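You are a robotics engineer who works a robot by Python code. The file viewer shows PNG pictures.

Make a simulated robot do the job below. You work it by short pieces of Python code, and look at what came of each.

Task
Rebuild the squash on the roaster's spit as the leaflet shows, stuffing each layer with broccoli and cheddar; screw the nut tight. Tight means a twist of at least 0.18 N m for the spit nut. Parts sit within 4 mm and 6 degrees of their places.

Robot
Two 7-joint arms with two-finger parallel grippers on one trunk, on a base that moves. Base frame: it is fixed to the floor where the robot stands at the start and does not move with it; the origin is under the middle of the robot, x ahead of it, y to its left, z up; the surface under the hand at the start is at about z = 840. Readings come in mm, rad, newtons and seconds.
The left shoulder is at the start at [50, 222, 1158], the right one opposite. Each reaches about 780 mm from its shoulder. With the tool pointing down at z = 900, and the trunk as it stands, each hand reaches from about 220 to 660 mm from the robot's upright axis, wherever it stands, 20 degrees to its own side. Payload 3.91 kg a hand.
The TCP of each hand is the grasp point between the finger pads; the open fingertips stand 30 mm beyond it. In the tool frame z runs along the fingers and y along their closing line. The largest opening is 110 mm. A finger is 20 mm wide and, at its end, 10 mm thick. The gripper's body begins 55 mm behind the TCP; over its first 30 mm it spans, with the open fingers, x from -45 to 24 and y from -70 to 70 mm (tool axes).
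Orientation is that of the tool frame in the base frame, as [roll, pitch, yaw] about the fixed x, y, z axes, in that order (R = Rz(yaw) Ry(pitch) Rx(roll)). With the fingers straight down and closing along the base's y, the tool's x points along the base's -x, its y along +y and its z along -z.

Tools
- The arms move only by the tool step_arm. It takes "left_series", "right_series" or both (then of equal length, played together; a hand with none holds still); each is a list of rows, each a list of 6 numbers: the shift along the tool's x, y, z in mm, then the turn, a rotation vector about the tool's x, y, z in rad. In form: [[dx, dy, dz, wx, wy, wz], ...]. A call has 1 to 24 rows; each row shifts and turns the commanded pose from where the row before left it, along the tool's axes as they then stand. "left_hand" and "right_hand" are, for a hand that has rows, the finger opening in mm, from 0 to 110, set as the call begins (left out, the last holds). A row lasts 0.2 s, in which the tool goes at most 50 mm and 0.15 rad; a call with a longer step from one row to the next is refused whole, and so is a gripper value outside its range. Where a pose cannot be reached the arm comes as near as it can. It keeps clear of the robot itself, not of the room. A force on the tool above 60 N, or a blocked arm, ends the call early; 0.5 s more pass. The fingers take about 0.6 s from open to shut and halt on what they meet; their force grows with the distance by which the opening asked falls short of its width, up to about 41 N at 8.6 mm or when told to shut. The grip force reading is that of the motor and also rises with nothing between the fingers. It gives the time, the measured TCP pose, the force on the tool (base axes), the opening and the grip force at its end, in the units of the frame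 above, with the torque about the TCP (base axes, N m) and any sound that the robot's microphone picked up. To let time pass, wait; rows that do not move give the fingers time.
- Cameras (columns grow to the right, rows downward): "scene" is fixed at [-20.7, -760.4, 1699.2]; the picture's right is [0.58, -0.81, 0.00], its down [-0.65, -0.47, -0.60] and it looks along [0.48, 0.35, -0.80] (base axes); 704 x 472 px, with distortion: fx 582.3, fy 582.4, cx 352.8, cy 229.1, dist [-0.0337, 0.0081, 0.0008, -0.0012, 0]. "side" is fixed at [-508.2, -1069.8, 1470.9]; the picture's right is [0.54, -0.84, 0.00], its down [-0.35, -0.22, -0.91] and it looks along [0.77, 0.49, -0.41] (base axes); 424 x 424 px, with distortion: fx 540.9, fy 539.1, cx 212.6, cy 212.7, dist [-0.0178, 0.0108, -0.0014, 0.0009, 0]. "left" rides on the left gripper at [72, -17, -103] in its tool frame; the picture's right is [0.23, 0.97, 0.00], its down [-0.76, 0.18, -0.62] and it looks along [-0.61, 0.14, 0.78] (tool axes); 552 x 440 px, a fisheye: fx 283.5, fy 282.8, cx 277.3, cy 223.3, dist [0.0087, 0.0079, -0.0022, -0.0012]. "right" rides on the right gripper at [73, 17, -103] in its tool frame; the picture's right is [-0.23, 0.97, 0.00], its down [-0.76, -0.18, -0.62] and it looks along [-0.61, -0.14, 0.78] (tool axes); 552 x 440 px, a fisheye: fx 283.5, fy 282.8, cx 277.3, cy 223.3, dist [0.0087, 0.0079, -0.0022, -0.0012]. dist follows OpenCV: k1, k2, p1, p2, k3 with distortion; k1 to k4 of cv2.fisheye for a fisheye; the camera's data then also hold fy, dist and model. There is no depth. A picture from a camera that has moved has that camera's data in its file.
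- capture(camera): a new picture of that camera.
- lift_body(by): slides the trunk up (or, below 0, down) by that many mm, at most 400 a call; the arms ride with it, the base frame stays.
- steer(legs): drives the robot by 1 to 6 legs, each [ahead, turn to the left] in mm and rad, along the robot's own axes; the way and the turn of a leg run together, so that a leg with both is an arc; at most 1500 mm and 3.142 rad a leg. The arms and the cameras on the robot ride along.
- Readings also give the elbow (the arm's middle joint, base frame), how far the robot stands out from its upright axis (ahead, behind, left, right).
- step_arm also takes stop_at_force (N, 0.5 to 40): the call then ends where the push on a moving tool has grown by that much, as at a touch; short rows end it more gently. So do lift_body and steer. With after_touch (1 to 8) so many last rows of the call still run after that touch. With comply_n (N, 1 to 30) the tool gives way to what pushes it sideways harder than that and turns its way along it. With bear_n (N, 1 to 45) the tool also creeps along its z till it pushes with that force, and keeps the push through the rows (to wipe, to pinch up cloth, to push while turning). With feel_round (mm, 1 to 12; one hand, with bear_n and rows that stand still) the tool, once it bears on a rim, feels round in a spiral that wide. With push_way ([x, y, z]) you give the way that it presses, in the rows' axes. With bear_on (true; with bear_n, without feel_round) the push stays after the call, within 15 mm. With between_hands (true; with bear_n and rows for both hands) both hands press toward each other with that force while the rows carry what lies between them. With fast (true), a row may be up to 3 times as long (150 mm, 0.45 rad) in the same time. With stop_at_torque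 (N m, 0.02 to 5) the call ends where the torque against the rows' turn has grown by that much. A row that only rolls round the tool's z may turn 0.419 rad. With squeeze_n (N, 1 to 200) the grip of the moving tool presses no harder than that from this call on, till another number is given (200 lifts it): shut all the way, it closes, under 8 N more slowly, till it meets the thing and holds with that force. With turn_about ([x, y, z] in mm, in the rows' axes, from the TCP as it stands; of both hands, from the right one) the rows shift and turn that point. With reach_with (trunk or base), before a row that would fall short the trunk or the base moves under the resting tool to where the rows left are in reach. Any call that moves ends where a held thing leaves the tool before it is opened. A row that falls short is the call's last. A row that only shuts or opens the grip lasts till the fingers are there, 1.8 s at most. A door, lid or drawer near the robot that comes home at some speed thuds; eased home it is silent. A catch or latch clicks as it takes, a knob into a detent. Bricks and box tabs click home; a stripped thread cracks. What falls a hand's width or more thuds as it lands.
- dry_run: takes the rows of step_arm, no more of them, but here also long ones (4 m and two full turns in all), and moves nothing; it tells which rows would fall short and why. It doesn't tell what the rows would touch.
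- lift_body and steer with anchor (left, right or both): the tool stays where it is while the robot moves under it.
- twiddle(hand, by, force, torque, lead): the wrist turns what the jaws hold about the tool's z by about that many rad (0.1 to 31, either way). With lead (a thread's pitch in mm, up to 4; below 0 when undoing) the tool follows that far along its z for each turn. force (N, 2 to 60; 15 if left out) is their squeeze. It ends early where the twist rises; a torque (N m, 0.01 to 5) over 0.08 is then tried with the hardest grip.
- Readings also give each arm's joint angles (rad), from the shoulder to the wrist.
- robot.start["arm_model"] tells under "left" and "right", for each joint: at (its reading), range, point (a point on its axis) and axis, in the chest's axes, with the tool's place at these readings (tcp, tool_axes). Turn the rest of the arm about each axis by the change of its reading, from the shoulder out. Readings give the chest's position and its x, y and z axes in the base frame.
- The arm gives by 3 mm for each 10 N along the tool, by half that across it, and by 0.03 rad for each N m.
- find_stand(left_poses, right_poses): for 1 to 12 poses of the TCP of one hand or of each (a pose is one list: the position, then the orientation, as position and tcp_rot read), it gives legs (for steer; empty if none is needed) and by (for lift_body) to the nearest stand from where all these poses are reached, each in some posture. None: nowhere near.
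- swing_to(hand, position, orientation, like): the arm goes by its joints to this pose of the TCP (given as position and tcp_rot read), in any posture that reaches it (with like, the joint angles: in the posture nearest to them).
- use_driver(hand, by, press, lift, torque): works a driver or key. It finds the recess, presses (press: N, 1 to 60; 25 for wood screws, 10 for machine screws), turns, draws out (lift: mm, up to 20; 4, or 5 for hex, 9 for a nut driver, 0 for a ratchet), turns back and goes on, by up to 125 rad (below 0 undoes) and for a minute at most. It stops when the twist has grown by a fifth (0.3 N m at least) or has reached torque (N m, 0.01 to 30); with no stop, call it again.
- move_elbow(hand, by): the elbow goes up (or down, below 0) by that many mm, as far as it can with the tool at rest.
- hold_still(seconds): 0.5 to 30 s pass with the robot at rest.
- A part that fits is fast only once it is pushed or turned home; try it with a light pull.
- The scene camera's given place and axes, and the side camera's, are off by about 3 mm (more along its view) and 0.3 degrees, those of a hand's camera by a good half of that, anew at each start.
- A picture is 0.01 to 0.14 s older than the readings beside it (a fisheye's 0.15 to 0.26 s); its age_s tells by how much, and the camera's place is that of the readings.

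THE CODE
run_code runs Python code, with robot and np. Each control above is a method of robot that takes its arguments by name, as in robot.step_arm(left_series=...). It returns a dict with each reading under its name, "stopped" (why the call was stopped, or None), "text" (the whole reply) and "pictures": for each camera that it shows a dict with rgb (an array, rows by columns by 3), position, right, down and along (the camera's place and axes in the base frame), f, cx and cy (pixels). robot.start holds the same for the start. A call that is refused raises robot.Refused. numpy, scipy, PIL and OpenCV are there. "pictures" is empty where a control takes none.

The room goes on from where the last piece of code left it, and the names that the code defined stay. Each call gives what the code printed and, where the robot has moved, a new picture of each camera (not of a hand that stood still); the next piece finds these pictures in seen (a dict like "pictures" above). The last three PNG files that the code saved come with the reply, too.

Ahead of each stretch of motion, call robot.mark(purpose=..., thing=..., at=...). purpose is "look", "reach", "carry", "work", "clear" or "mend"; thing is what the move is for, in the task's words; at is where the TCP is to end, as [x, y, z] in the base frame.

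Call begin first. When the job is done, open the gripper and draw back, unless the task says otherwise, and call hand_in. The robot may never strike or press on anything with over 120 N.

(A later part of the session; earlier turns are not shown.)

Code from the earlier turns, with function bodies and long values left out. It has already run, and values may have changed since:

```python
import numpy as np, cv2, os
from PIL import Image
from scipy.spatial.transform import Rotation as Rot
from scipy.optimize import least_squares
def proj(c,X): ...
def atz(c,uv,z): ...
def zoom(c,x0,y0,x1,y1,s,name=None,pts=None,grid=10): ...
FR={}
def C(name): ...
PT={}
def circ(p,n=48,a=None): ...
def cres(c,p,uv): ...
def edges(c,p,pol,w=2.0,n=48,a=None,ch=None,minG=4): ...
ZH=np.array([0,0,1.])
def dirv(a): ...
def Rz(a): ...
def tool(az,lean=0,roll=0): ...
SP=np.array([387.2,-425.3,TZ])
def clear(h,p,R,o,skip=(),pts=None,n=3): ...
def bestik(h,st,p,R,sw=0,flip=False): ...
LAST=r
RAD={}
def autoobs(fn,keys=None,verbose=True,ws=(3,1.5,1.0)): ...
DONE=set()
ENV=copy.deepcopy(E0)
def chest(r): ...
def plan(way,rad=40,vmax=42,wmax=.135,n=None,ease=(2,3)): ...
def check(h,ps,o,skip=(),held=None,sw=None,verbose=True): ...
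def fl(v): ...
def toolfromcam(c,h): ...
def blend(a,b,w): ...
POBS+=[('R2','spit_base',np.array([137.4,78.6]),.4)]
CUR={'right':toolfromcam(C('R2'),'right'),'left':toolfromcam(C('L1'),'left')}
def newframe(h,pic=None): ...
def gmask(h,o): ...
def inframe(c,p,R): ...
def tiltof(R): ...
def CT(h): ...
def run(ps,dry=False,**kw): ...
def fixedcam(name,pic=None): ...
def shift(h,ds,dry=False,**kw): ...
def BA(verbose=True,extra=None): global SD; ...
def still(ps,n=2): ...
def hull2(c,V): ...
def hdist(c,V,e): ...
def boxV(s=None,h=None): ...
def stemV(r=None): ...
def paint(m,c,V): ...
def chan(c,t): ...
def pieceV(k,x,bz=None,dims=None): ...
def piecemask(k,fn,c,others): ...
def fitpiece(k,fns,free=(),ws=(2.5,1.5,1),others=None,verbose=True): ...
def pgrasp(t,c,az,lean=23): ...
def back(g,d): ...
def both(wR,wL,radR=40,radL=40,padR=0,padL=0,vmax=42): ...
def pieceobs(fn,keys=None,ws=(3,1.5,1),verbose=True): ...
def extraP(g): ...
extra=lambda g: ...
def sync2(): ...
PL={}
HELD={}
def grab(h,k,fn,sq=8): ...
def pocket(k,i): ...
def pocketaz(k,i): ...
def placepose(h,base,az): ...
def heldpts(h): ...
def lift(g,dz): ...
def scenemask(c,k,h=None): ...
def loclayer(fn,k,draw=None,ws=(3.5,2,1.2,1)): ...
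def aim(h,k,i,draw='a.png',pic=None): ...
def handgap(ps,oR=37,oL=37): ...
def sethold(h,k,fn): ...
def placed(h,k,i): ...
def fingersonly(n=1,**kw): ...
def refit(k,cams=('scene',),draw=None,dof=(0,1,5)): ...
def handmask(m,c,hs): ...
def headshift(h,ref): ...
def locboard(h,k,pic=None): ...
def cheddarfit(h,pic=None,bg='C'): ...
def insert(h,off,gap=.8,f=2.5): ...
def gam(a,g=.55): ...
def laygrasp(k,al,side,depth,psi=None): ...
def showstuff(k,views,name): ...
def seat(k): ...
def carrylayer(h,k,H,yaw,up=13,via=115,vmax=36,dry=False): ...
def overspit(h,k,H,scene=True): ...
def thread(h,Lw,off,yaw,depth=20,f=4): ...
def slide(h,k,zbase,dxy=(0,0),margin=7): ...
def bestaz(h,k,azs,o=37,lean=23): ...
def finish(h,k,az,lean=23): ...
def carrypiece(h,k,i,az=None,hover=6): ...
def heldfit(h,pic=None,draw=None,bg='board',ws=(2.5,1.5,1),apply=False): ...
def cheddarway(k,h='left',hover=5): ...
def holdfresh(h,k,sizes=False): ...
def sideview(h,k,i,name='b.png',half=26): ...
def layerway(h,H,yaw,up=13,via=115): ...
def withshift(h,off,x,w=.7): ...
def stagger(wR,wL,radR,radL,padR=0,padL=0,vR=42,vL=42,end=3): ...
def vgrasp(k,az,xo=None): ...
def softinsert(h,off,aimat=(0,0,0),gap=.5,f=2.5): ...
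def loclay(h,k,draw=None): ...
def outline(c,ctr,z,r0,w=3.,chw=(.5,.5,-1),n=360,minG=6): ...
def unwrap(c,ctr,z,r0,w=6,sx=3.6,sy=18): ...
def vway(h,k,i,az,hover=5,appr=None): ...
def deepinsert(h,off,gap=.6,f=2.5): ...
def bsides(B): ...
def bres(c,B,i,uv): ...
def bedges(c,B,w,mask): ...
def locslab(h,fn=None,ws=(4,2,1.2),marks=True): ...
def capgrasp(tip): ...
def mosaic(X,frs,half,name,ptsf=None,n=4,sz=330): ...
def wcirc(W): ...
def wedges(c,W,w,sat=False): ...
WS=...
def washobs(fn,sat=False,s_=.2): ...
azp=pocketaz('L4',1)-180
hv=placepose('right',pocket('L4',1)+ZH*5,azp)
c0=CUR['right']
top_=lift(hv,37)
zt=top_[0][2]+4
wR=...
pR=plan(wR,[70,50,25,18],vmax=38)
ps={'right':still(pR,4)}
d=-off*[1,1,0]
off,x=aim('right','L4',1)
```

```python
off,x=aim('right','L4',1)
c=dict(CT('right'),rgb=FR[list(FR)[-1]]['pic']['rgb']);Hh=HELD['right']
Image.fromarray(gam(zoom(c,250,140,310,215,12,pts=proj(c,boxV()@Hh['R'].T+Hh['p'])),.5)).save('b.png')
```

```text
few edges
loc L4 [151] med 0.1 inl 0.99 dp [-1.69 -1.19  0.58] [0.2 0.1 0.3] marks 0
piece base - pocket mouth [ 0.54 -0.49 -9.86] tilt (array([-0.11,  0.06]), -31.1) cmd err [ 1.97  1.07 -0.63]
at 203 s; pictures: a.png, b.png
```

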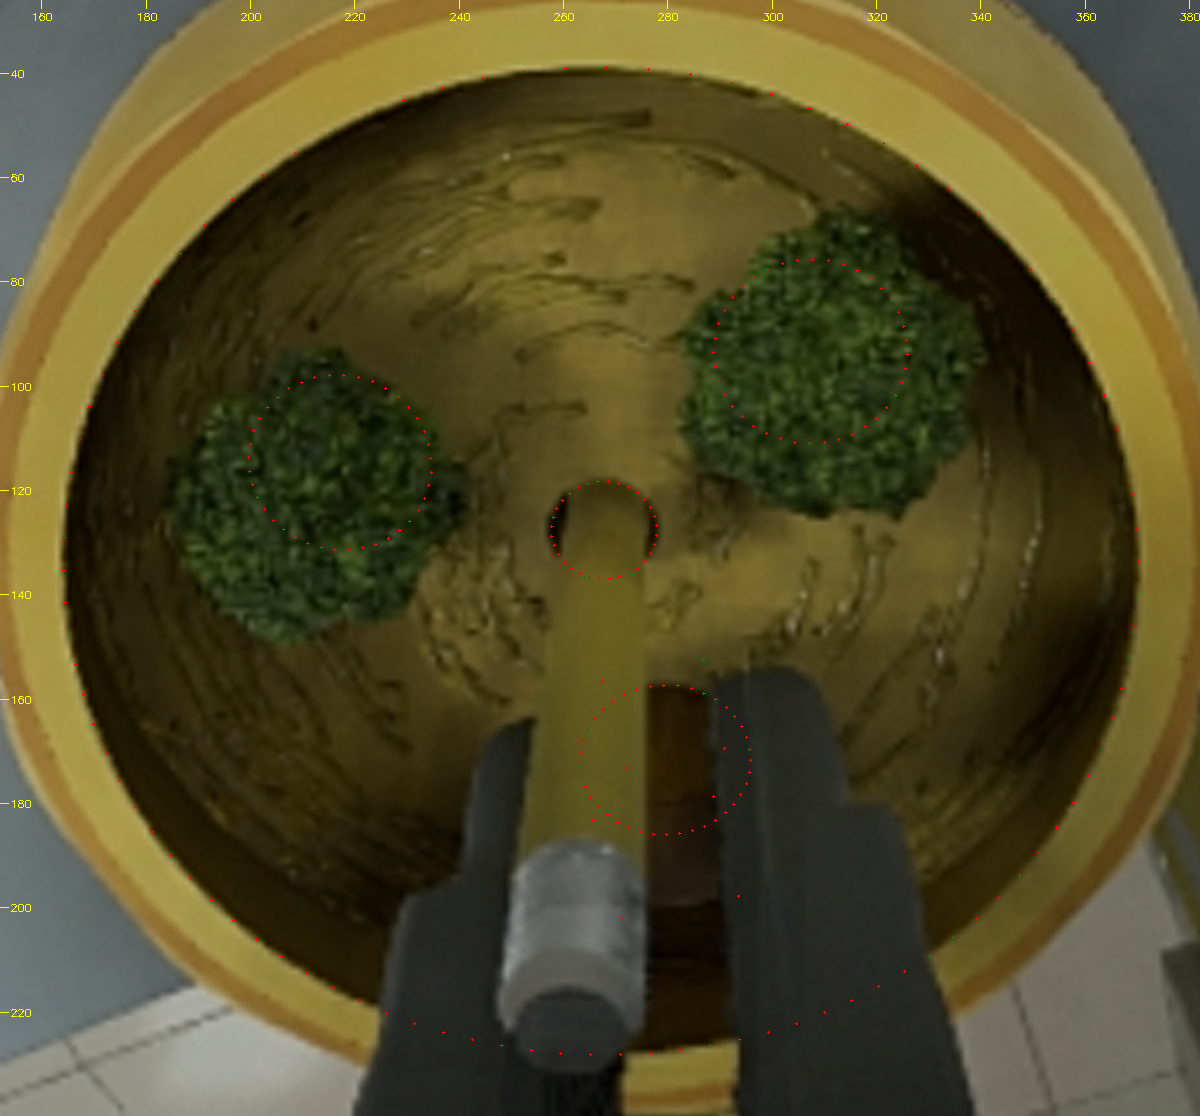

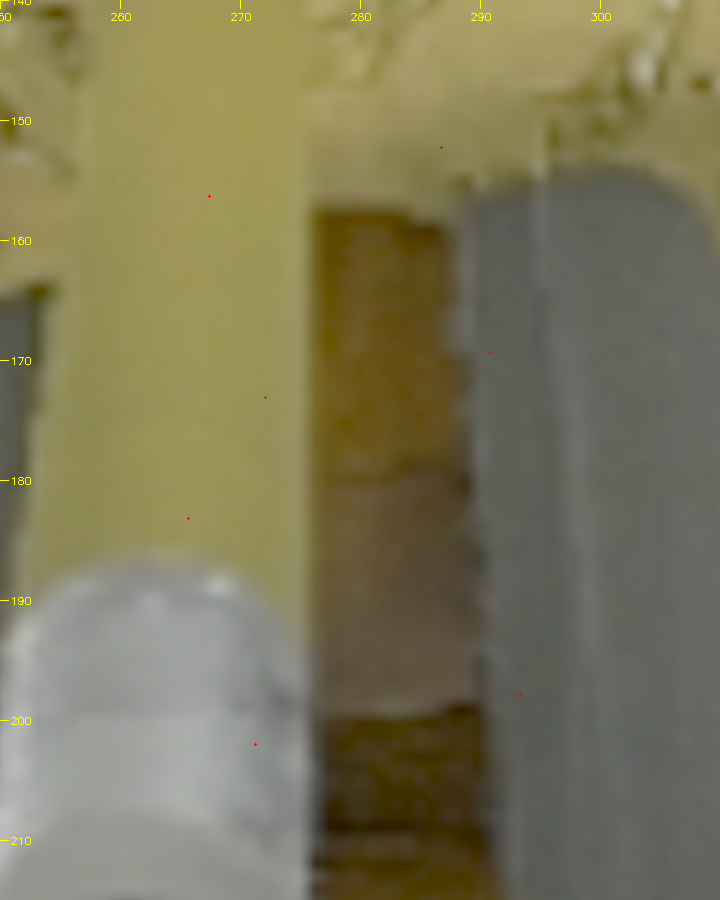

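```python
CAP=dict(h=33.4,rh=4.95,ri=18.6,ro=21.4,rb=53.35,amp=.65)
def capedges(cl,w,mask):
    E=[]
    for r_,pol,n in ((CAP['rh'],1,32),(CAP['ri'],-1,64),(CAP['ro'],1,64)):
        cc=[0,0,CAP['h'],r_];a=np.linspace(0,2*np.pi,n,endpoint=False);uv=proj(cl,circ(cc,a=a)).round().astype(int);ok=mask[uv[:,1].clip(0,mask.shape[0]-1),uv[:,0].clip(0,mask.shape[1]-1)]==0
        e=edges(cl,cc,pol,min(w,1.8) if r_>6 else w,a=a[ok],minG=4,ch=(0,1,0))
        if len(e)>3:E.append((cc,e))
    d=cl['position'];a=np.arctan2(d[1],d[0])+np.linspace(-1.5,1.5,110);uv=proj(cl,circ([0,0,0,CAP['rb']],a=a)).round().astype(int)
    ok=mask[uv[:,1].clip(0,mask.shape[0]-1),uv[:,0].clip(0,mask.shape[1]-1)]==0
    eb=edges(cl,[0,0,0,CAP['rb']],-1,w+1,a=a[ok],minG=6,ch=(.5,.5,-1))
    return E,eb
def baseres(cl,eb):
    X=atz(cl,eb,0);th=np.arctan2(X[:,1],X[:,0]);return (np.hypot(X[:,0],X[:,1])-CAP['rb']-CAP['amp']*np.cos(12*th))*283/np.linalg.norm(cl['position'])
def fitcap(c,p,R,mask,dof=(0,1,2,3,4,5),ws=(5,3,1.5,1),draw=None,base=True):
    free=list(dof)
    for w in ws:
        E,eb=capedges(inframe(c,p,R),w,mask)
        def P_(x):
            y=np.zeros(6);y[free]=x;return p+y[:3],R@Rot.from_rotvec(y[3:]*.02).as_matrix()
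        def f(x):
            cl=inframe(c,*P_(x));return np.r_[np.concatenate([cres(cl,cc,e) for cc,e in E]),baseres(cl,eb) if base and len(eb)>5 else [],x*.01]
        s=least_squares(f,np.zeros(len(free)),loss='cauchy',f_scale=max(.25,w/5));p,R=P_(s.x)
    cl=inframe(c,p,R);print('cap fit',[(len(e),np.median(cres(cl,cc,e)).round(2)) for cc,e in E],len(eb),np.median(baseres(cl,eb)).round(2) if len(eb) else None,'med',np.median(np.abs(s.fun[:-len(free)])).round(2))
    if draw:
        a=np.linspace(0,2*np.pi,120,endpoint=False);rr=CAP['rb']+CAP['amp']*np.cos(12*a);pts=np.vstack([proj(cl,circ(cc,32)) for cc,_ in E]+[proj(cl,np.c_[rr*np.cos(a),rr*np.sin(a),0*a])])
        lo=np.maximum(pts.min(0)-30,0).astype(int);hi=np.minimum(pts.max(0)+30,c['rgb'].shape[1::-1]).astype(int);zoom(c,lo[0],lo[1],hi[0],hi[1],min(8,1100/max(hi-lo)),draw,pts=pts,grid=20)
    return p,R
fnL=newframe('left');autoobs(fnL);BA(extra=extra,verbose=False);sync2();tl=toolfromcam(C(fnL),'left');print('cmd err',tl[0]-CUR['left'][0])
capb=PT['cap']-ZH*33.4
q=fitcap(C(fnL),capb,Rz(8),gmask('left',111),dof=(0,1,2,5),draw='a.png');print(q[0]-capb,tiltof(q[1]),'in tool',tl[1].T@(q[0]-tl[0]))
ch=chest(LAST)
for az in (-60,-30,0):
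    g=(np.array([*PT['wash'][:2],873.]),tool(az,0));q_,e,mg,j,pts=bestik('right',ch,*g,sw=-5);print('washer',az,round(e,1),round(mg,2),j,q_[3].round(2),clear('right',*g,30,('washer',),pts,3))
for fw in (0,40,60,80,100):
  for dz in (0,-60):
    g=(np.array([670,-688.5,881.]),tool(-60,0));q_,e,mg,j,pts=bestik('right',(ch[0]+ch[1][:,0]*fw+ZH*dz,ch[1]),*g,sw=-5);print('nut',fw,dz,round(e,1),round(mg,2),j,q_[3].round(2),clear('right',*g,44,('nut',),pts,2))
```

```text
Lf82 []
cmd err [-0.62  0.13  0.79]
cap fit [(31, np.float64(-0.47)), (64, np.float64(0.14)), (37, np.float64(0.54))] 110 0.03 med 0.28
[-0.16  0.23 -0.15] (array([0., 0.]), 8.9) in tool [ 0.43  1.36 53.28]
washer -60 0.0 0.57 4 0.61 [(3.1, 'f:table'), (29.9, 'f:cup0'), (45.7, 'b:cup0')]
washer -30 0.0 0.57 4 0.61 [(3.1, 'f:table'), (22.3, 'f:cup0'), (44.5, 'b:cup0')]
washer 0 0.0 0.58 4 0.61 [(3.1, 'f:table'), (23.0, 'f:cup0'), (44.5, 'b:cup0')]
nut 0 0 355.5 -0.0 4 0.03 [(-22.6, 'b:leaflet'), (1.7, 'b:table')]
nut 0 -60 348.4 -0.2 4 -0.16 [(-22.6, 'b:leaflet'), (1.7, 'b:table')]
nut 40 0 304.1 -0.35 5 -0.17 [(-22.6, 'b:leaflet'), (1.7, 'b:table')]
nut 40 -60 231.7 -0.08 5 0.19 [(-22.6, 'b:leaflet'), (1.7, 'b:table')]
nut 60 0 194.3 0.18 4 0.21 [(-22.6, 'b:leaflet'), (1.7, 'b:table')]
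nut 60 -60 111.7 -0.64 5 0.0 [(-22.6, 'b:leaflet'), (1.7, 'b:table')]
nut 80 0 83.9 -3.81 5 -0.03 [(-22.6, 'b:leaflet'), (1.7, 'b:table')]
nut 80 -60 0.0 0.34 4 0.37 [(-22.6, 'b:leaflet'), (-8.6, 'a:leaflet')]
nut 100 0 0.0 0.49 4 0.53 [(-22.6, 'b:leaflet'), (-8.6, 'a:leaflet')]
nut 100 -60 0.0 0.55 6 0.71 [(-22.6, 'b:leaflet'), (-8.6, 'a:leaflet')]
at 203 s; pictures: a.png
```

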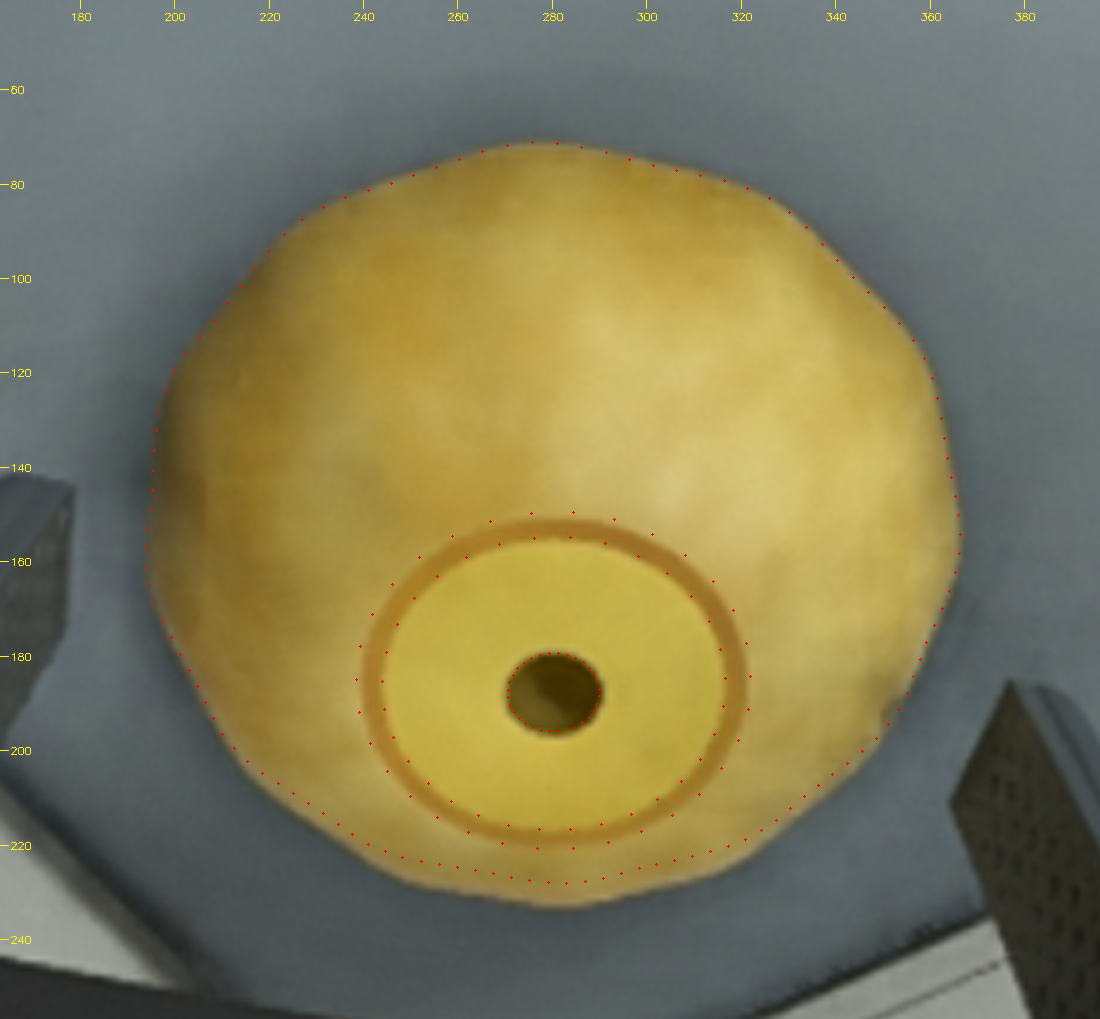

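```python
CAP.update(rh=5.15,ri=18.55,ro=21.0)
for h_ in (33.0,33.4,33.8,34.2):
    CAP['h']=h_;q=fitcap(C(fnL),capb,Rz(8.9),gmask('left',111),dof=(0,1,2,5),ws=(2,1));print(h_,q[0]-capb)
c0=CUR['right'];gW=(np.array([*PT['wash'][:2],873.2]),tool(-31,0))
w1=lift(c0,42);w2=(np.array([*(SP+dirv(-150)*55)[:2],w1[0][2]+6]),c0[1]);w3_=(np.array([*(SP+dirv(-95)*110)[:2],w1[0][2]+2]),c0[1])
wR=[c0,w1,w2,w3_,(np.array([532,-720,975.]),gW[1]),lift(gW,55),lift(gW,20)]
pR=[c0,c0]+still(plan(wR,[14,25,50,45,20],ease=(2,3)),3);print(len(pR))
check('right',pR,21,skip=('washer',));print(run({'right':pR},dry=True))
```

```text
cap fit [(32, np.float64(-0.15)), (64, np.float64(0.1)), (64, np.float64(0.19))] 110 0.1 med 0.19
33.0 [-0.11  0.22  0.49]
cap fit [(32, np.float64(-0.19)), (64, np.float64(0.09)), (64, np.float64(0.19))] 110 0.11 med 0.19
33.4 [-0.11  0.21  0.1 ]
cap fit [(32, np.float64(-0.18)), (64, np.float64(0.1)), (64, np.float64(0.2))] 110 0.11 med 0.18
33.8 [-0.12  0.22 -0.25]
cap fit [(32, np.float64(-0.19)), (64, np.float64(0.1)), (64, np.float64(0.19))] 110 0.14 med 0.19
34.2 [-0.11  0.21 -0.66]
20
right 20 rows; joint margin (0.4, 3, 9) [('f:L4', (4.7, 2)), ('f:spit', (11.9, 3)), ('b:spit', (13.8, 0)), ('f:inB3', (14.5, 0)), ('f:inB6', (14.7, 0)), ('f:table', (23.3, 16))]
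True
at 203 s; pictures: scene, side
```

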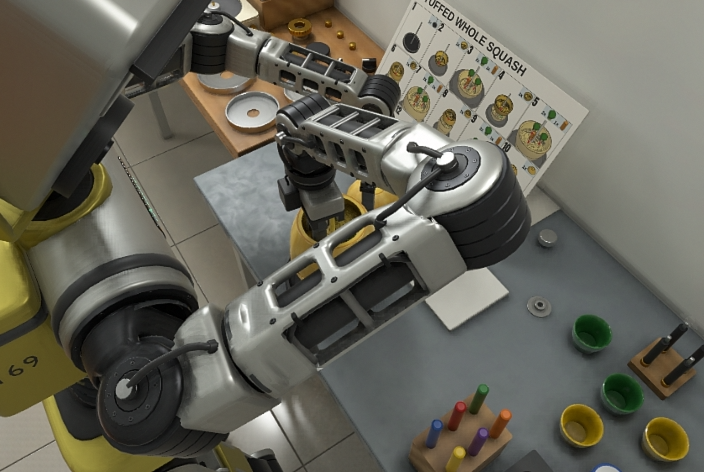

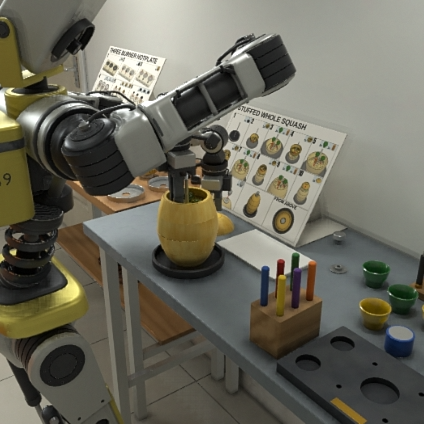

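```python
CAP['h']=33.5
robot.mark(purpose='clear',thing='cheddar in the fourth layer',at=fl(w1[0]))
r=fingersonly(2,right_hand=21);placed('right','L4',1)
robot.mark(purpose='reach',thing='washer',at=fl(gW[0]))
r=run({'right':pR[2:]})
PL['L4']=refit('L4',('scene','side'));ENV['L4']=('L4',PL['L4'][0]);showstuff('L4',[fixedcam('scene'),fixedcam('side')],'b.png')
fnR=newframe('right');zoom(C(fnR),220,110,340,220,8,'a.png',pts=proj(C(fnR),np.vstack([circ(cc,24) for cc in wcirc(np.r_[PT['wash'][:2],WS[2:]])])))
```

```text
t=203.9 None {'right': (21.6, 0.1, [0.0, -0.5, 0.2])}
t=207.6 stopped=None
 right p=[ 542.7 -736.1  896.1] open=21.6 grip=0.0 F=[-0.2, 0.9, -0.2] M=[0.01, 0.03, 0.0] q=[ 1.47  0.32 -1.99  0.68 -1.27  1.21  0.5 ] elbz=1182
 left_mean force: [-0.06, 0.32, 0.1]
 right_mean force: [0.01, -0.32, -0.13]
 right joints allow a turn about the tool's z of: [2.618, -3.491]
  right read-target [-0.81 -1.42  3.01] [-3.  2. -2.]
fit L4 n [69, 48] med 0.1 inl 0.9
layer moved [-0.01 -0.12  0.  ] yaw 28.7
at 208 s; pictures: scene, right, side, b.png, a.png
```

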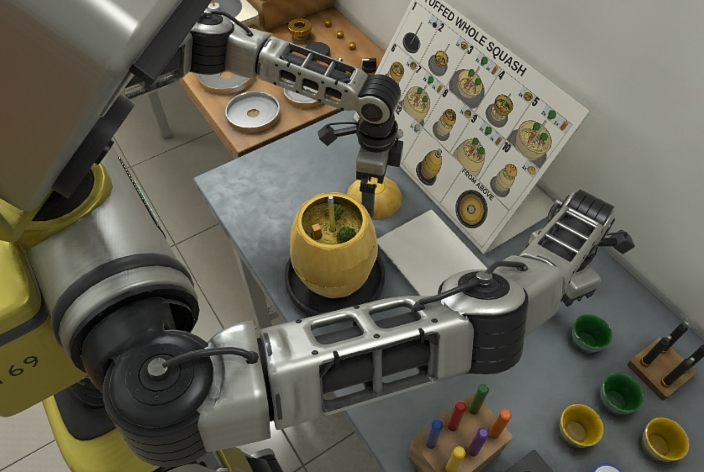

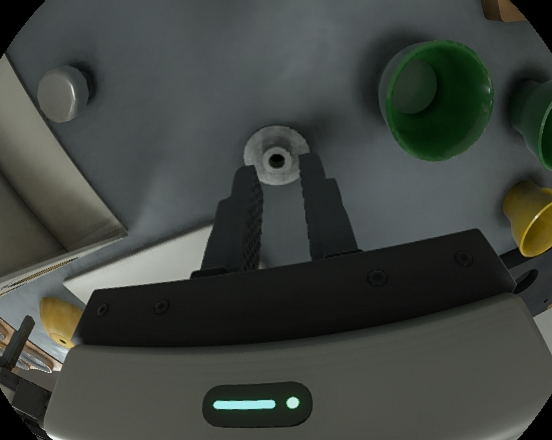

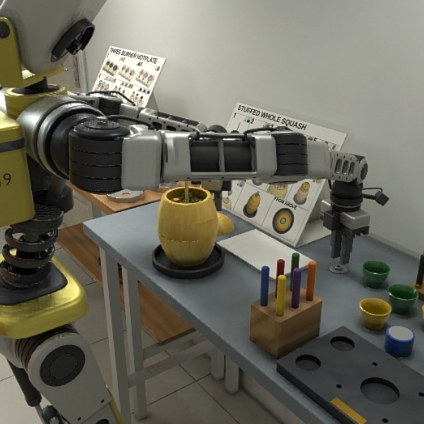

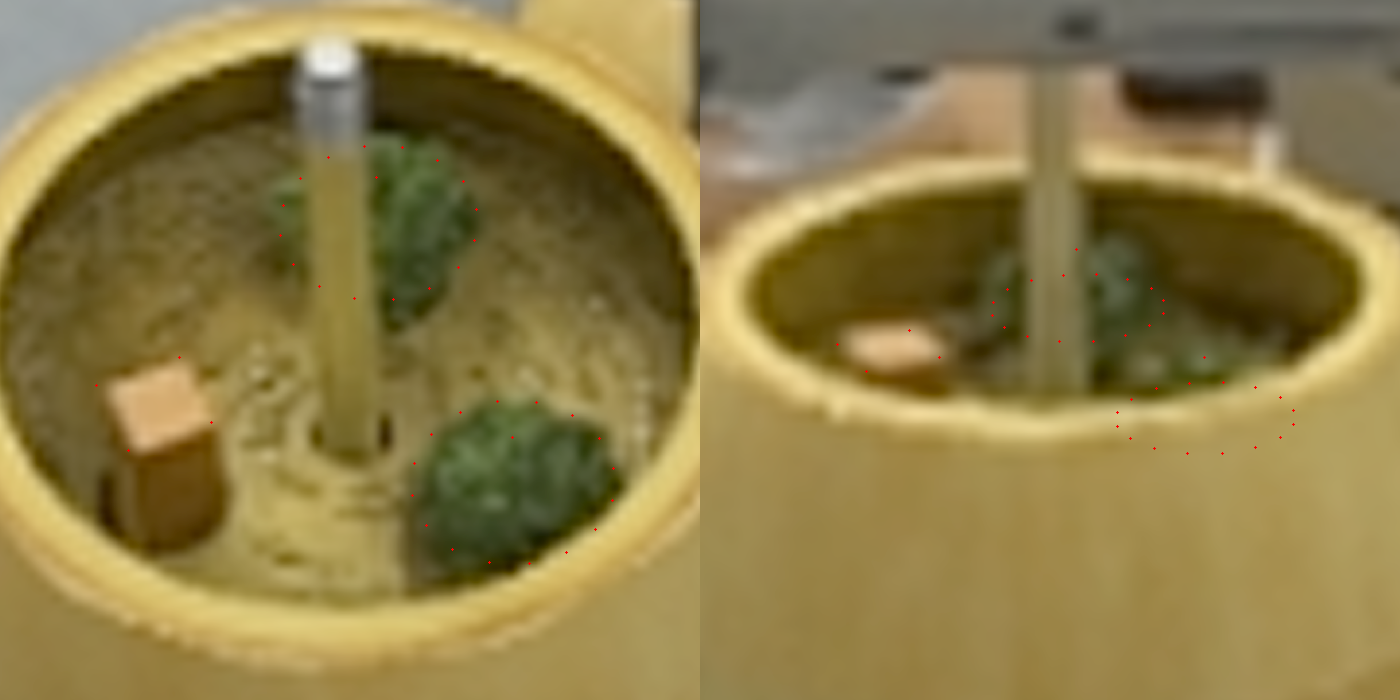

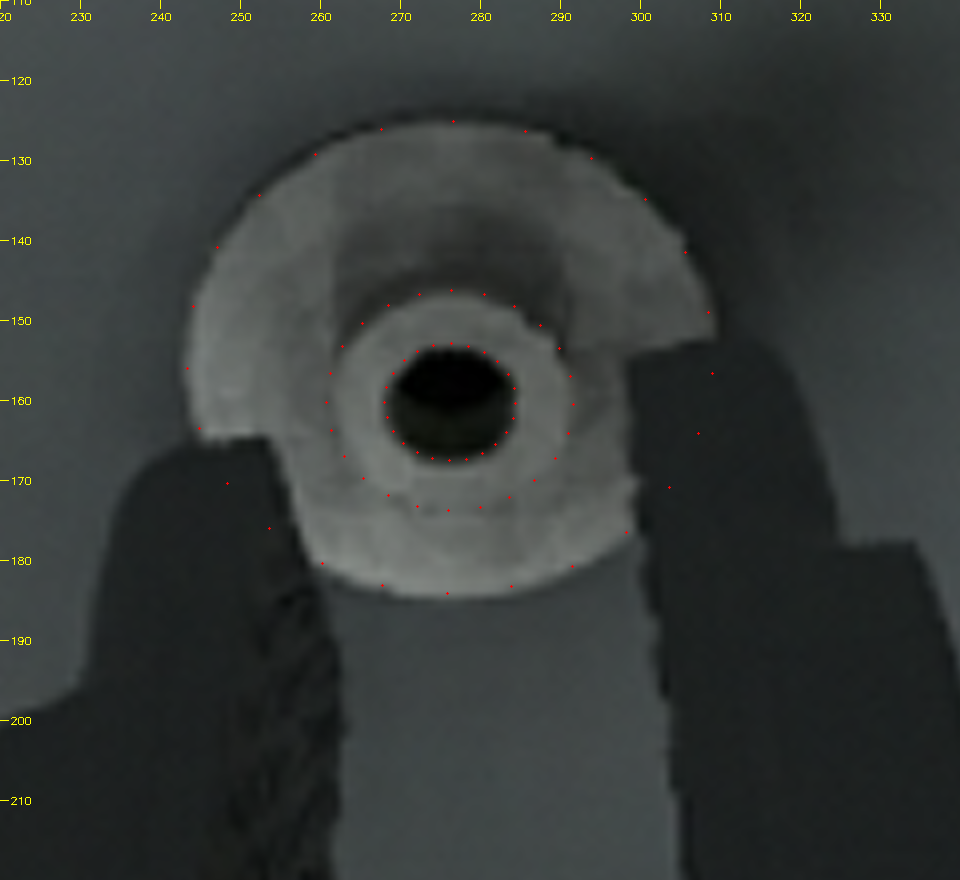

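```python
def washfit(c,p,mask,ws=(3,1.5,1),dof=(0,1,2),R=np.eye(3),draw=None):
    """p: hub-top centre, R: its axes, in the camera's frame of reference"""
    cs=[([0,0,-5.9,19.85],-1,64),([0,0,0,4.85],1,32)];free=list(dof)
    for w in ws:
        cl=inframe(c,p,R);E=[]
        for cc,pol,n in cs:
            a=np.linspace(0,2*np.pi,n,endpoint=False);uv=proj(cl,circ(cc,a=a)).round().astype(int);ok=mask[uv[:,1].clip(0,439),uv[:,0].clip(0,551)]==0
            e=edges(cl,cc,pol,w,a=a[ok],minG=5) if ok.sum()>3 else []
            if len(e)>3:E.append((cc,e))
        def P_(x):
            y=np.zeros(6);y[free]=x;return p+y[:3],R@Rot.from_rotvec(y[3:]*.02).as_matrix()
        s=least_squares(lambda x:np.r_[np.concatenate([cres(inframe(c,*P_(x)),cc,e) for cc,e in E]),x*.01],np.zeros(len(free)),loss='cauchy',f_scale=max(.25,w/5));p,R=P_(s.x)
    cl=inframe(c,p,R);print('washer fit',[(len(e),np.median(cres(cl,cc,e)).round(2)) for cc,e in E],np.median(np.abs(s.fun[:-len(free)])).round(2))
    if draw:
        pts=np.vstack([proj(cl,circ(cc,32)) for cc,_,_ in cs]);lo=(pts.min(0)-15).astype(int);hi=(pts.max(0)+15).astype(int);Image.fromarray(gam(zoom(c,lo[0],lo[1],hi[0],hi[1],900/max(hi-lo),pts=pts),.7)).save(draw)
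    return p,R
def locwash(fn):
    c=C(fn);p,_=washfit(c,PT['wash'],gmask('right',FR[fn]['open']+1.5));print('seen - map',p-PT['wash'])
    POBS[:]=[o for o in POBS if not(o[0]==fn and o[1]=='wash')];POBS.append((fn,'wash',proj(c,p)[0],.12));BA(extra=extra,verbose=False);sync2()
    tl=toolfromcam(C(fn),'right');print('cmd err',tl[0]-CUR['right'][0],'hub top in tool',tl[1].T@(PT['wash']-tl[0]));CUR['right']=(tl[0],blend(CUR['right'],tl,.5)[1]);return tl
tl=locwash(fnR)
tlL=toolfromcam(C(fnL),'left');qc=fitcap(C(fnL),PT['cap']-ZH*33.5,Rz(8.9),gmask('left',111),dof=(0,1,2,5));print(qc[0],tiltof(qc[1]),tlL[0]-CUR['left'][0])
CUR['left']=(tlL[0],blend(CUR['left'],tlL,.5)[1])
gCap=(qc[0]+ZH*31.7,tool(tiltof(qc[1])[1]+105,0));gW=(PT['wash']+ZH*25.3,tool(-31,0));gW=(gW[0]+gW[1][:,1]*.45,gW[1])
ps={'left':still(plan([CUR['left'],(gCap[0]+ZH*12,gCap[1]),gCap],rad=5,n=6,ease=(1,3)),3),'right':still(plan([CUR['right'],gW],n=6,ease=(1,3)),3)}
robot.mark(purpose='reach',thing='squash top (left hand) and washer (right hand)',at=fl(gCap[0]))
r=run(ps,right_hand=28,stop_at_force=4)
```

```text
washer fit [(45, np.float64(-0.0)), (32, np.float64(0.1))] 0.1
seen - map [-0.18  0.12 -0.19]
cmd err [-0.01 -0.2  -0.05] hub top in tool [-0.15 -1.95 48.65]
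cap fit [(32, np.float64(-0.19)), (64, np.float64(0.1)), (64, np.float64(0.2))] 110 0.09 med 0.19
[ 578.9  -375.84  839.95] (array([0., 0.]), 8.9) [-0.63  0.13  0.79]
t=209.6 stopped=None
 left p=[ 580.4 -374.2  870.2] open=109.3 grip=0.0 F=[-0.2, 0.5, -0.6] M=[-0.01, 0.01, -0.01] q=[ 1.24  0.42 -1.58  1.28  1.32 -1.35  0.11] elbz=1129
 right p=[ 545.3 -735.2  872.9] open=28.3 grip=0.0 F=[0.5, -1.4, 2.7] M=[0.0, -0.01, 0.01] q=[ 1.41  0.28 -1.99  0.59 -1.27  1.19  0.46] elbz=1164
 left_mean force: [0.17, -0.06, -0.13]
 right_mean force: [0.29, -0.33, 1.59]
 left joints allow a turn about the tool's z of: [3.142, -2.967]
 right joints allow a turn about the tool's z of: [2.618, -3.491]
  left read-target [ 1.69  1.54 -1.42] [-1.  3.  4.]
  right read-target [ 2.04 -0.15  0.2 ] [-3.  0. -2.]
at 210 s; pictures: scene, right, left, side
```

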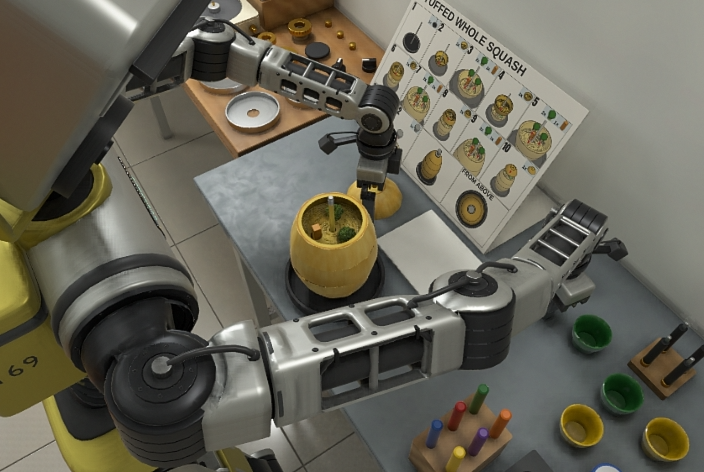

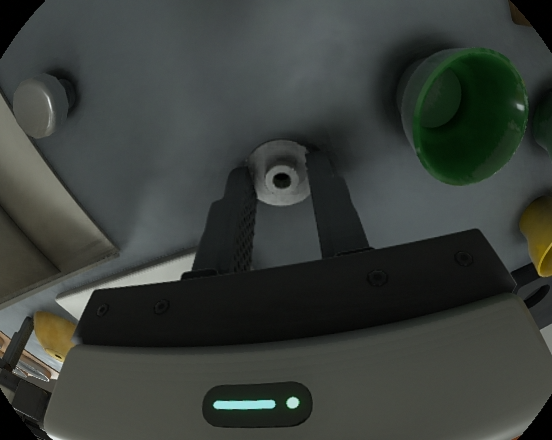

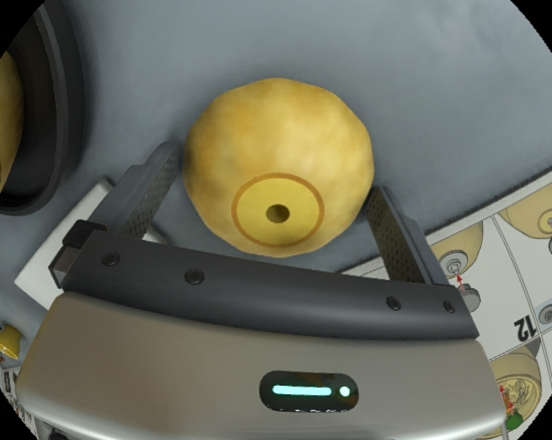

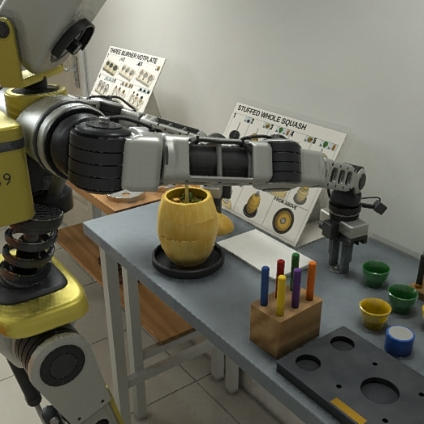

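```python
fnR=newframe('right');cR=dict(CT('right'),rgb=FR[fnR]['pic']['rgb']);Rup=np.diag([1.,-1,-1])
HW=washfit(cR,np.array([0,0,24.5]),gmask('right',30),R=Rup,draw='b.png');print('hub top in tool',HW[0]);tl=locwash(fnR)
fnL=newframe('left');cL=dict(CT('left'),rgb=FR[fnL]['pic']['rgb']);tlL=toolfromcam(C(fnL),'left')
HC=fitcap(cL,tlL[1].T@(qc[0]-tlL[0]),tlL[1].T@qc[1],gmask('left',110),dof=(0,1,2,5),draw='a.png');print('cap base in tool',HC[0],HC[1])
print('implied tool',qc[0]-tlL[1]@HC[0]-tlL[0])
```

```text
washer fit [(34, np.float64(-0.01)), (32, np.float64(0.19))] 0.21
hub top in tool [-0.52  0.74 25.25]
washer fit [(32, np.float64(0.02)), (32, np.float64(0.29))] 0.22
seen - map [ 0.68 -0.91  0.42]
cmd err [0.55 0.55 0.48] hub top in tool [-0.86  0.69 25.91]
cap fit [(32, np.float64(-0.3)), (64, np.float64(0.2)), (64, np.float64(0.15))] 110 0.11 med 0.21
cap base in tool [-0.04 -0.07 31.45] [[-0.26  0.96 -0.  ]
 [ 0.96  0.26 -0.  ]
 [-0.   -0.   -1.  ]]
implied tool [-0.87 -1.04  1.45]
at 210 s; pictures: b.png, a.png
```

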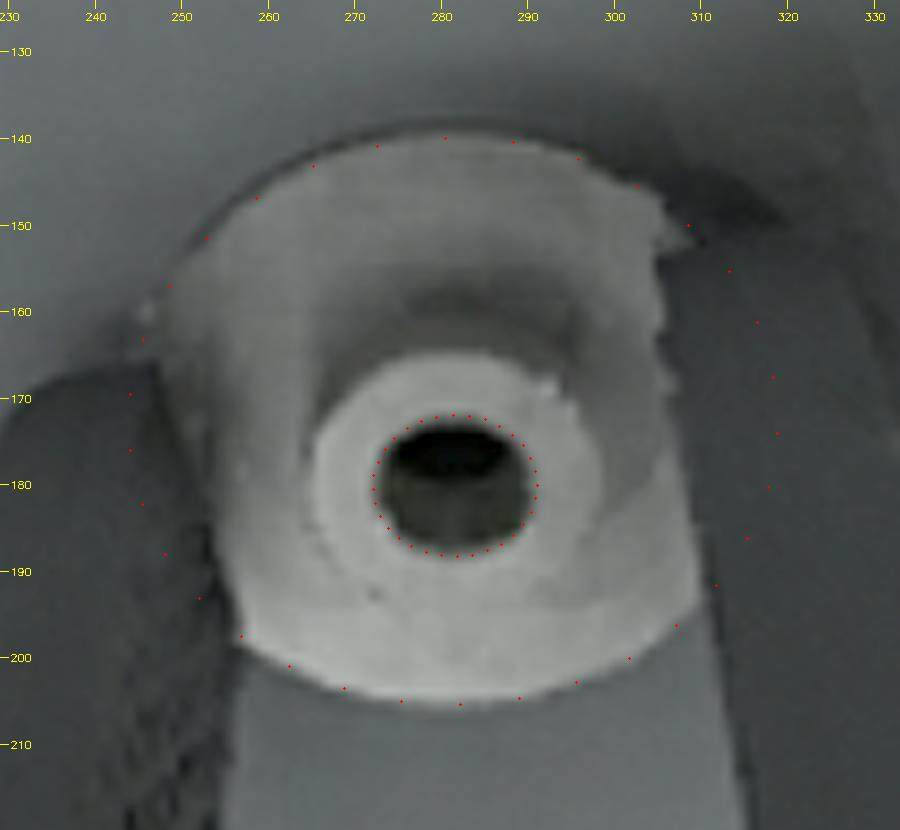

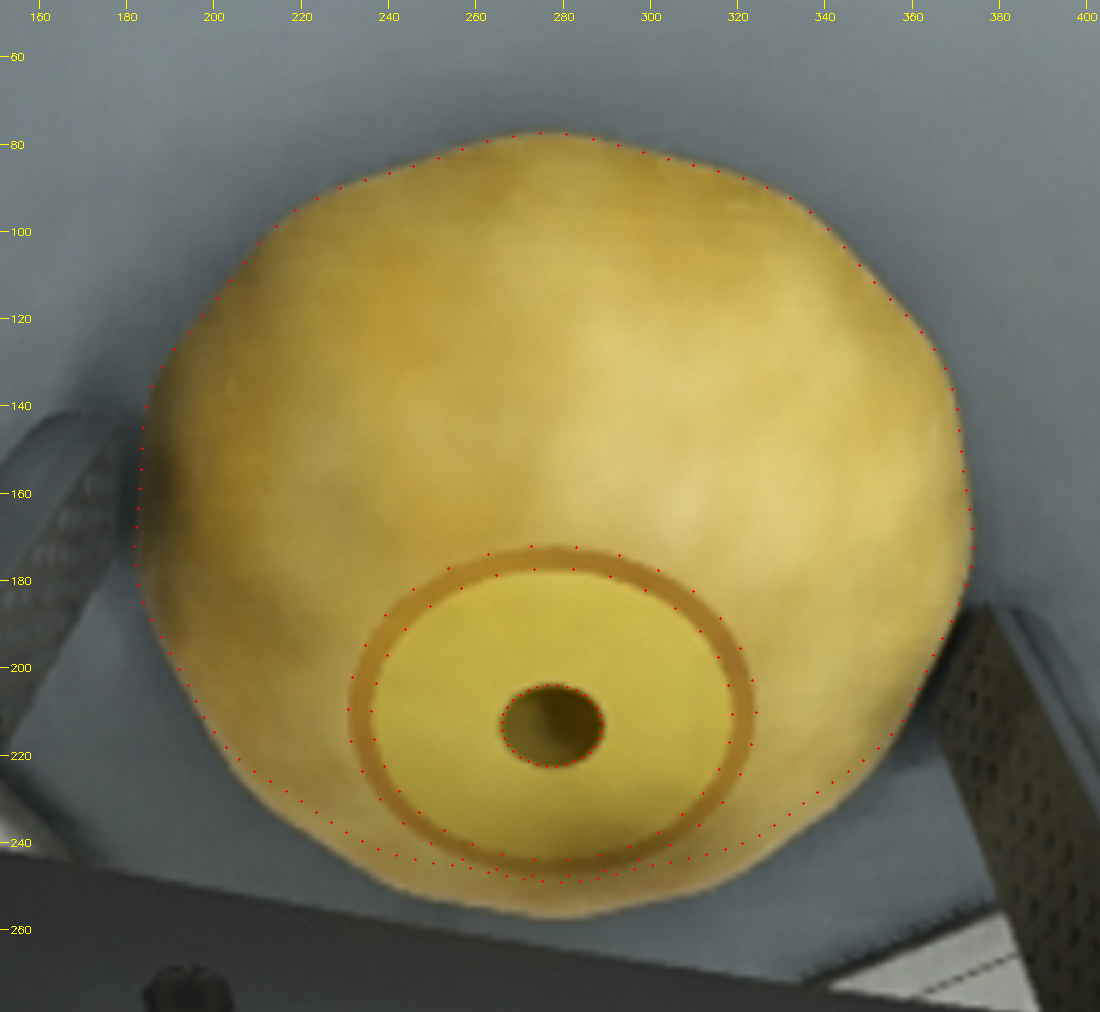

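```python
CUR['left']=(qc[0]-tlL[1]@HC[0],blend(CUR['left'],tlL,.5)[1]);RAD.pop('cap');DONE.add('cap')
r=fingersonly(2,left_hand=0,squeeze_n=18)
def capin(H0,draw=None,dof=(0,1,2,3,4,5),ws=(4,2,1.2,1)):
    c=dict(CT('left'),rgb=robot.capture(camera='left')['pictures']['left']['rgb']);H=fitcap(c,*H0,gmask('left',LAST['left_opening']+.5),dof=dof,draw=draw,ws=ws)
    print('cap in tool',H[0],'moved',H[0]-H0[0],np.degrees(Rot.from_matrix(H[1]@H0[1].T).as_rotvec()));return H
HC1=capin(HC,'a.png')
d=CUR['right'][1][:,1]*1.1+ZH*.8
r=shift('right',[d,d,d],right_hand=0,squeeze_n=15)
cR=dict(CT('right'),rgb=robot.capture(camera='right')['pictures']['right']['rgb'])
HW=washfit(cR,np.array([-.5,-.4,25.6]),gmask('right',LAST['right_opening']+1.5),R=Rup,draw='b.png');print('hub top in tool',HW[0])
```

```text
t=210.6 None {'left': (102.3, 14.9, [0.1, 1.6, 4.9])}
cap fit [(32, np.float64(-0.31)), (64, np.float64(0.05)), (64, np.float64(-0.0))] 97 0.01 med 0.19
cap in tool [ 0.12  0.24 34.11] moved [0.16 0.31 2.66] [0.43 0.48 0.62]
t=211.9 stopped=None
 right p=[ 541.9 -733.7  873.9] open=16.3 grip=12.0 F=[0.9, -0.4, 0.2] M=[-0.01, 0.0, -0.04] q=[ 1.41  0.29 -1.99  0.61 -1.27  1.18  0.47] elbz=1166
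 left_mean force: [-0.7, 1.13, 6.54]
 right_mean force: [-0.18, -0.13, 0.09]
 right joints allow a turn about the tool's z of: [2.618, -3.491]
  right read-target [-2.16  1.81 -0.15] [-1. -2. -0.]
washer fit [(25, np.float64(-0.07)), (32, np.float64(0.35))] 0.32
hub top in tool [-0.26  0.1  24.7 ]
at 212 s; pictures: scene, right, left, side, a.png, b.png
```

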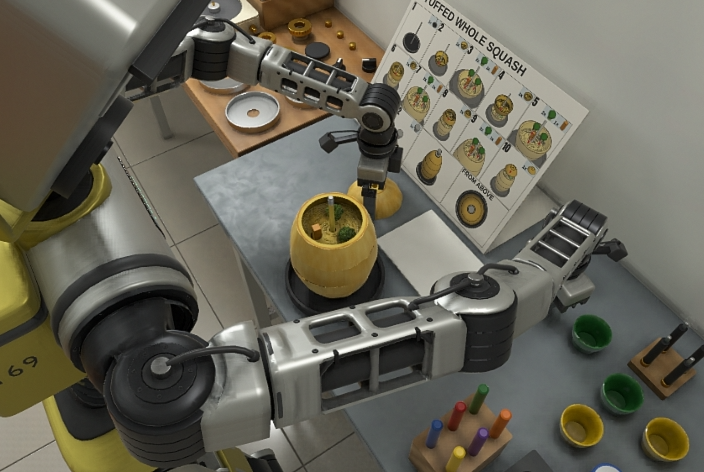

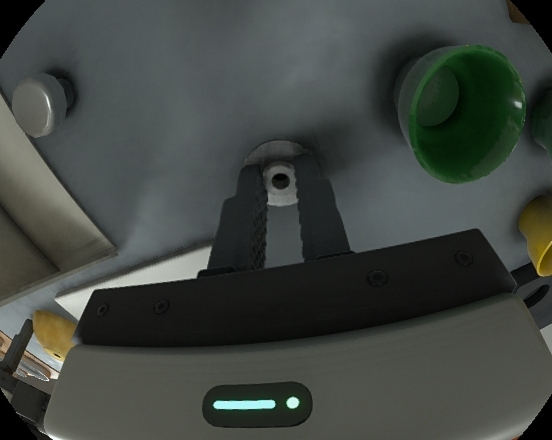

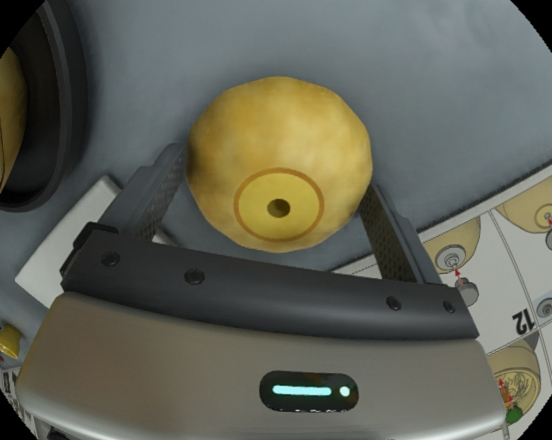

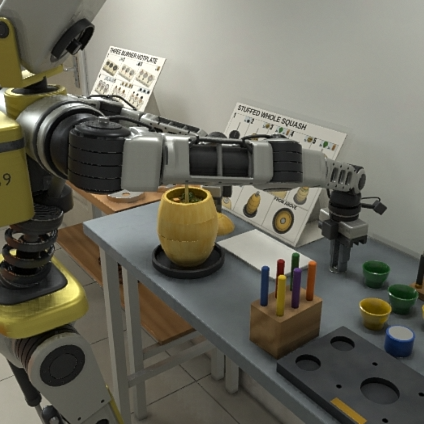

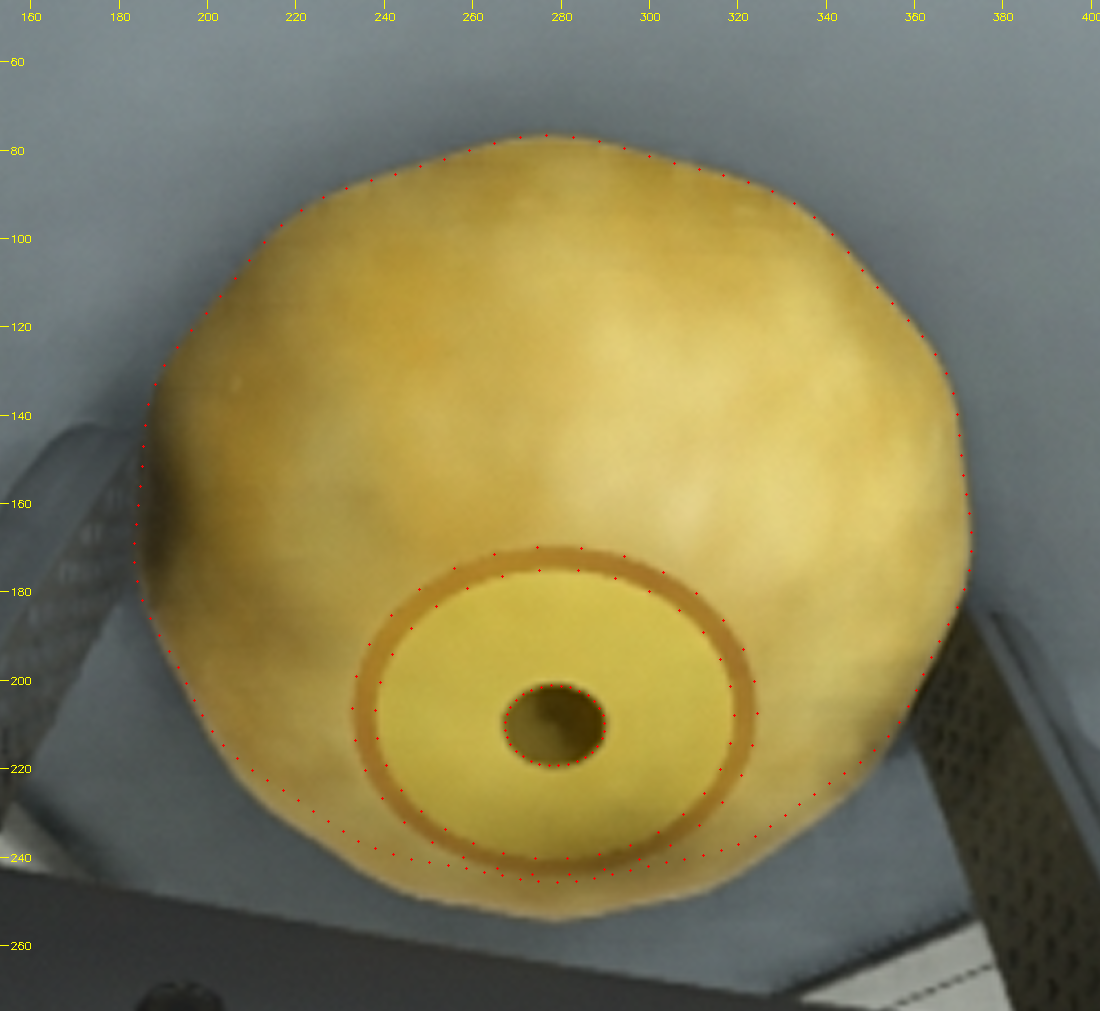

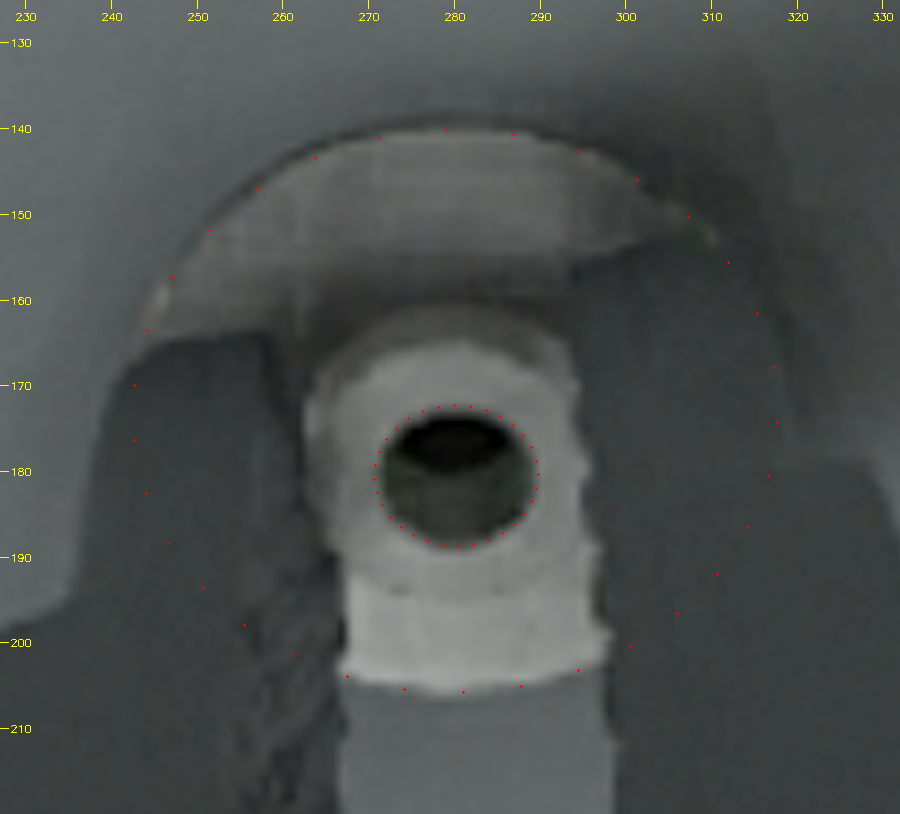

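```python
HC2=capin(HC1);print(r['text'])
c=dict(CT('left'),rgb=robot.capture(camera='left')['pictures']['left']['rgb'])
a=gam(zoom(c,135,125,215,215,8),.7);b=gam(zoom(c,340,160,420,250,8),.7);Image.fromarray(np.hstack([a,b])).save('a.png')
sd=fixedcam('side');sc=fixedcam('scene');Image.fromarray(gam(zoom(sc,335,160,415,230,12),.8)).save('b.png')
```

```text
cap fit [(32, np.float64(-0.39)), (64, np.float64(0.01)), (64, np.float64(0.0))] 97 -0.0 med 0.19
cap in tool [ 0.33  0.19 35.41] moved [ 0.21 -0.05  1.29] [-0.13 -0.25  0.7 ]
t: 211.9
left_position: [579.9, -376.7, 874.0]
left_tcp_rot: [3.14, -0.004, 1.991]
left_wrist_force: [-0.6, 1.3, 6.4]
left_mean force: [-0.7, 1.13, 6.54]
left_wrist_torque: [0.02, 0.0, 0.03]
left_opening: 101.1
left_gripper_force: 15.2
left_joint angles: [1.248, 0.414, -1.578, 1.281, 1.323, -1.361, 0.11]
left_elbow: [474.4, -115.0, 1129.6]
right_position: [541.9, -733.7, 873.9]
right_tcp_rot: [3.14, -0.003, -0.543]
right_wrist_force: [0.9, -0.4, 0.2]
right_mean force: [-0.18, -0.13, 0.09]
right_wrist_torque: [-0.01, 0.0, -0.04]
right_opening: 16.3
right_gripper_force: 12.0
right_joint angles: [1.414, 0.288, -1.988, 0.607, -1.271, 1.185, 0.468]
right_elbow: [276.7, -692.7, 1166.3]
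right joints allow a turn about the tool's z of: [2.618, -3.491]
trunk travel left (down, up): [-461.0, 21.0]
robot x, y, heading: [68.2, -303.1, -0.367]
stands out: [695.0, 293.0, 386.0, 356.0]
chest position: [64.1, -303.7, 1219.6]
chest axes: [[0.9336, -0.3584, 0.0006], [0.3584, 0.9336, 0.0], [-0.0006, 0.0002, 1.0]]
at 212 s; pictures: a.png, b.png
```

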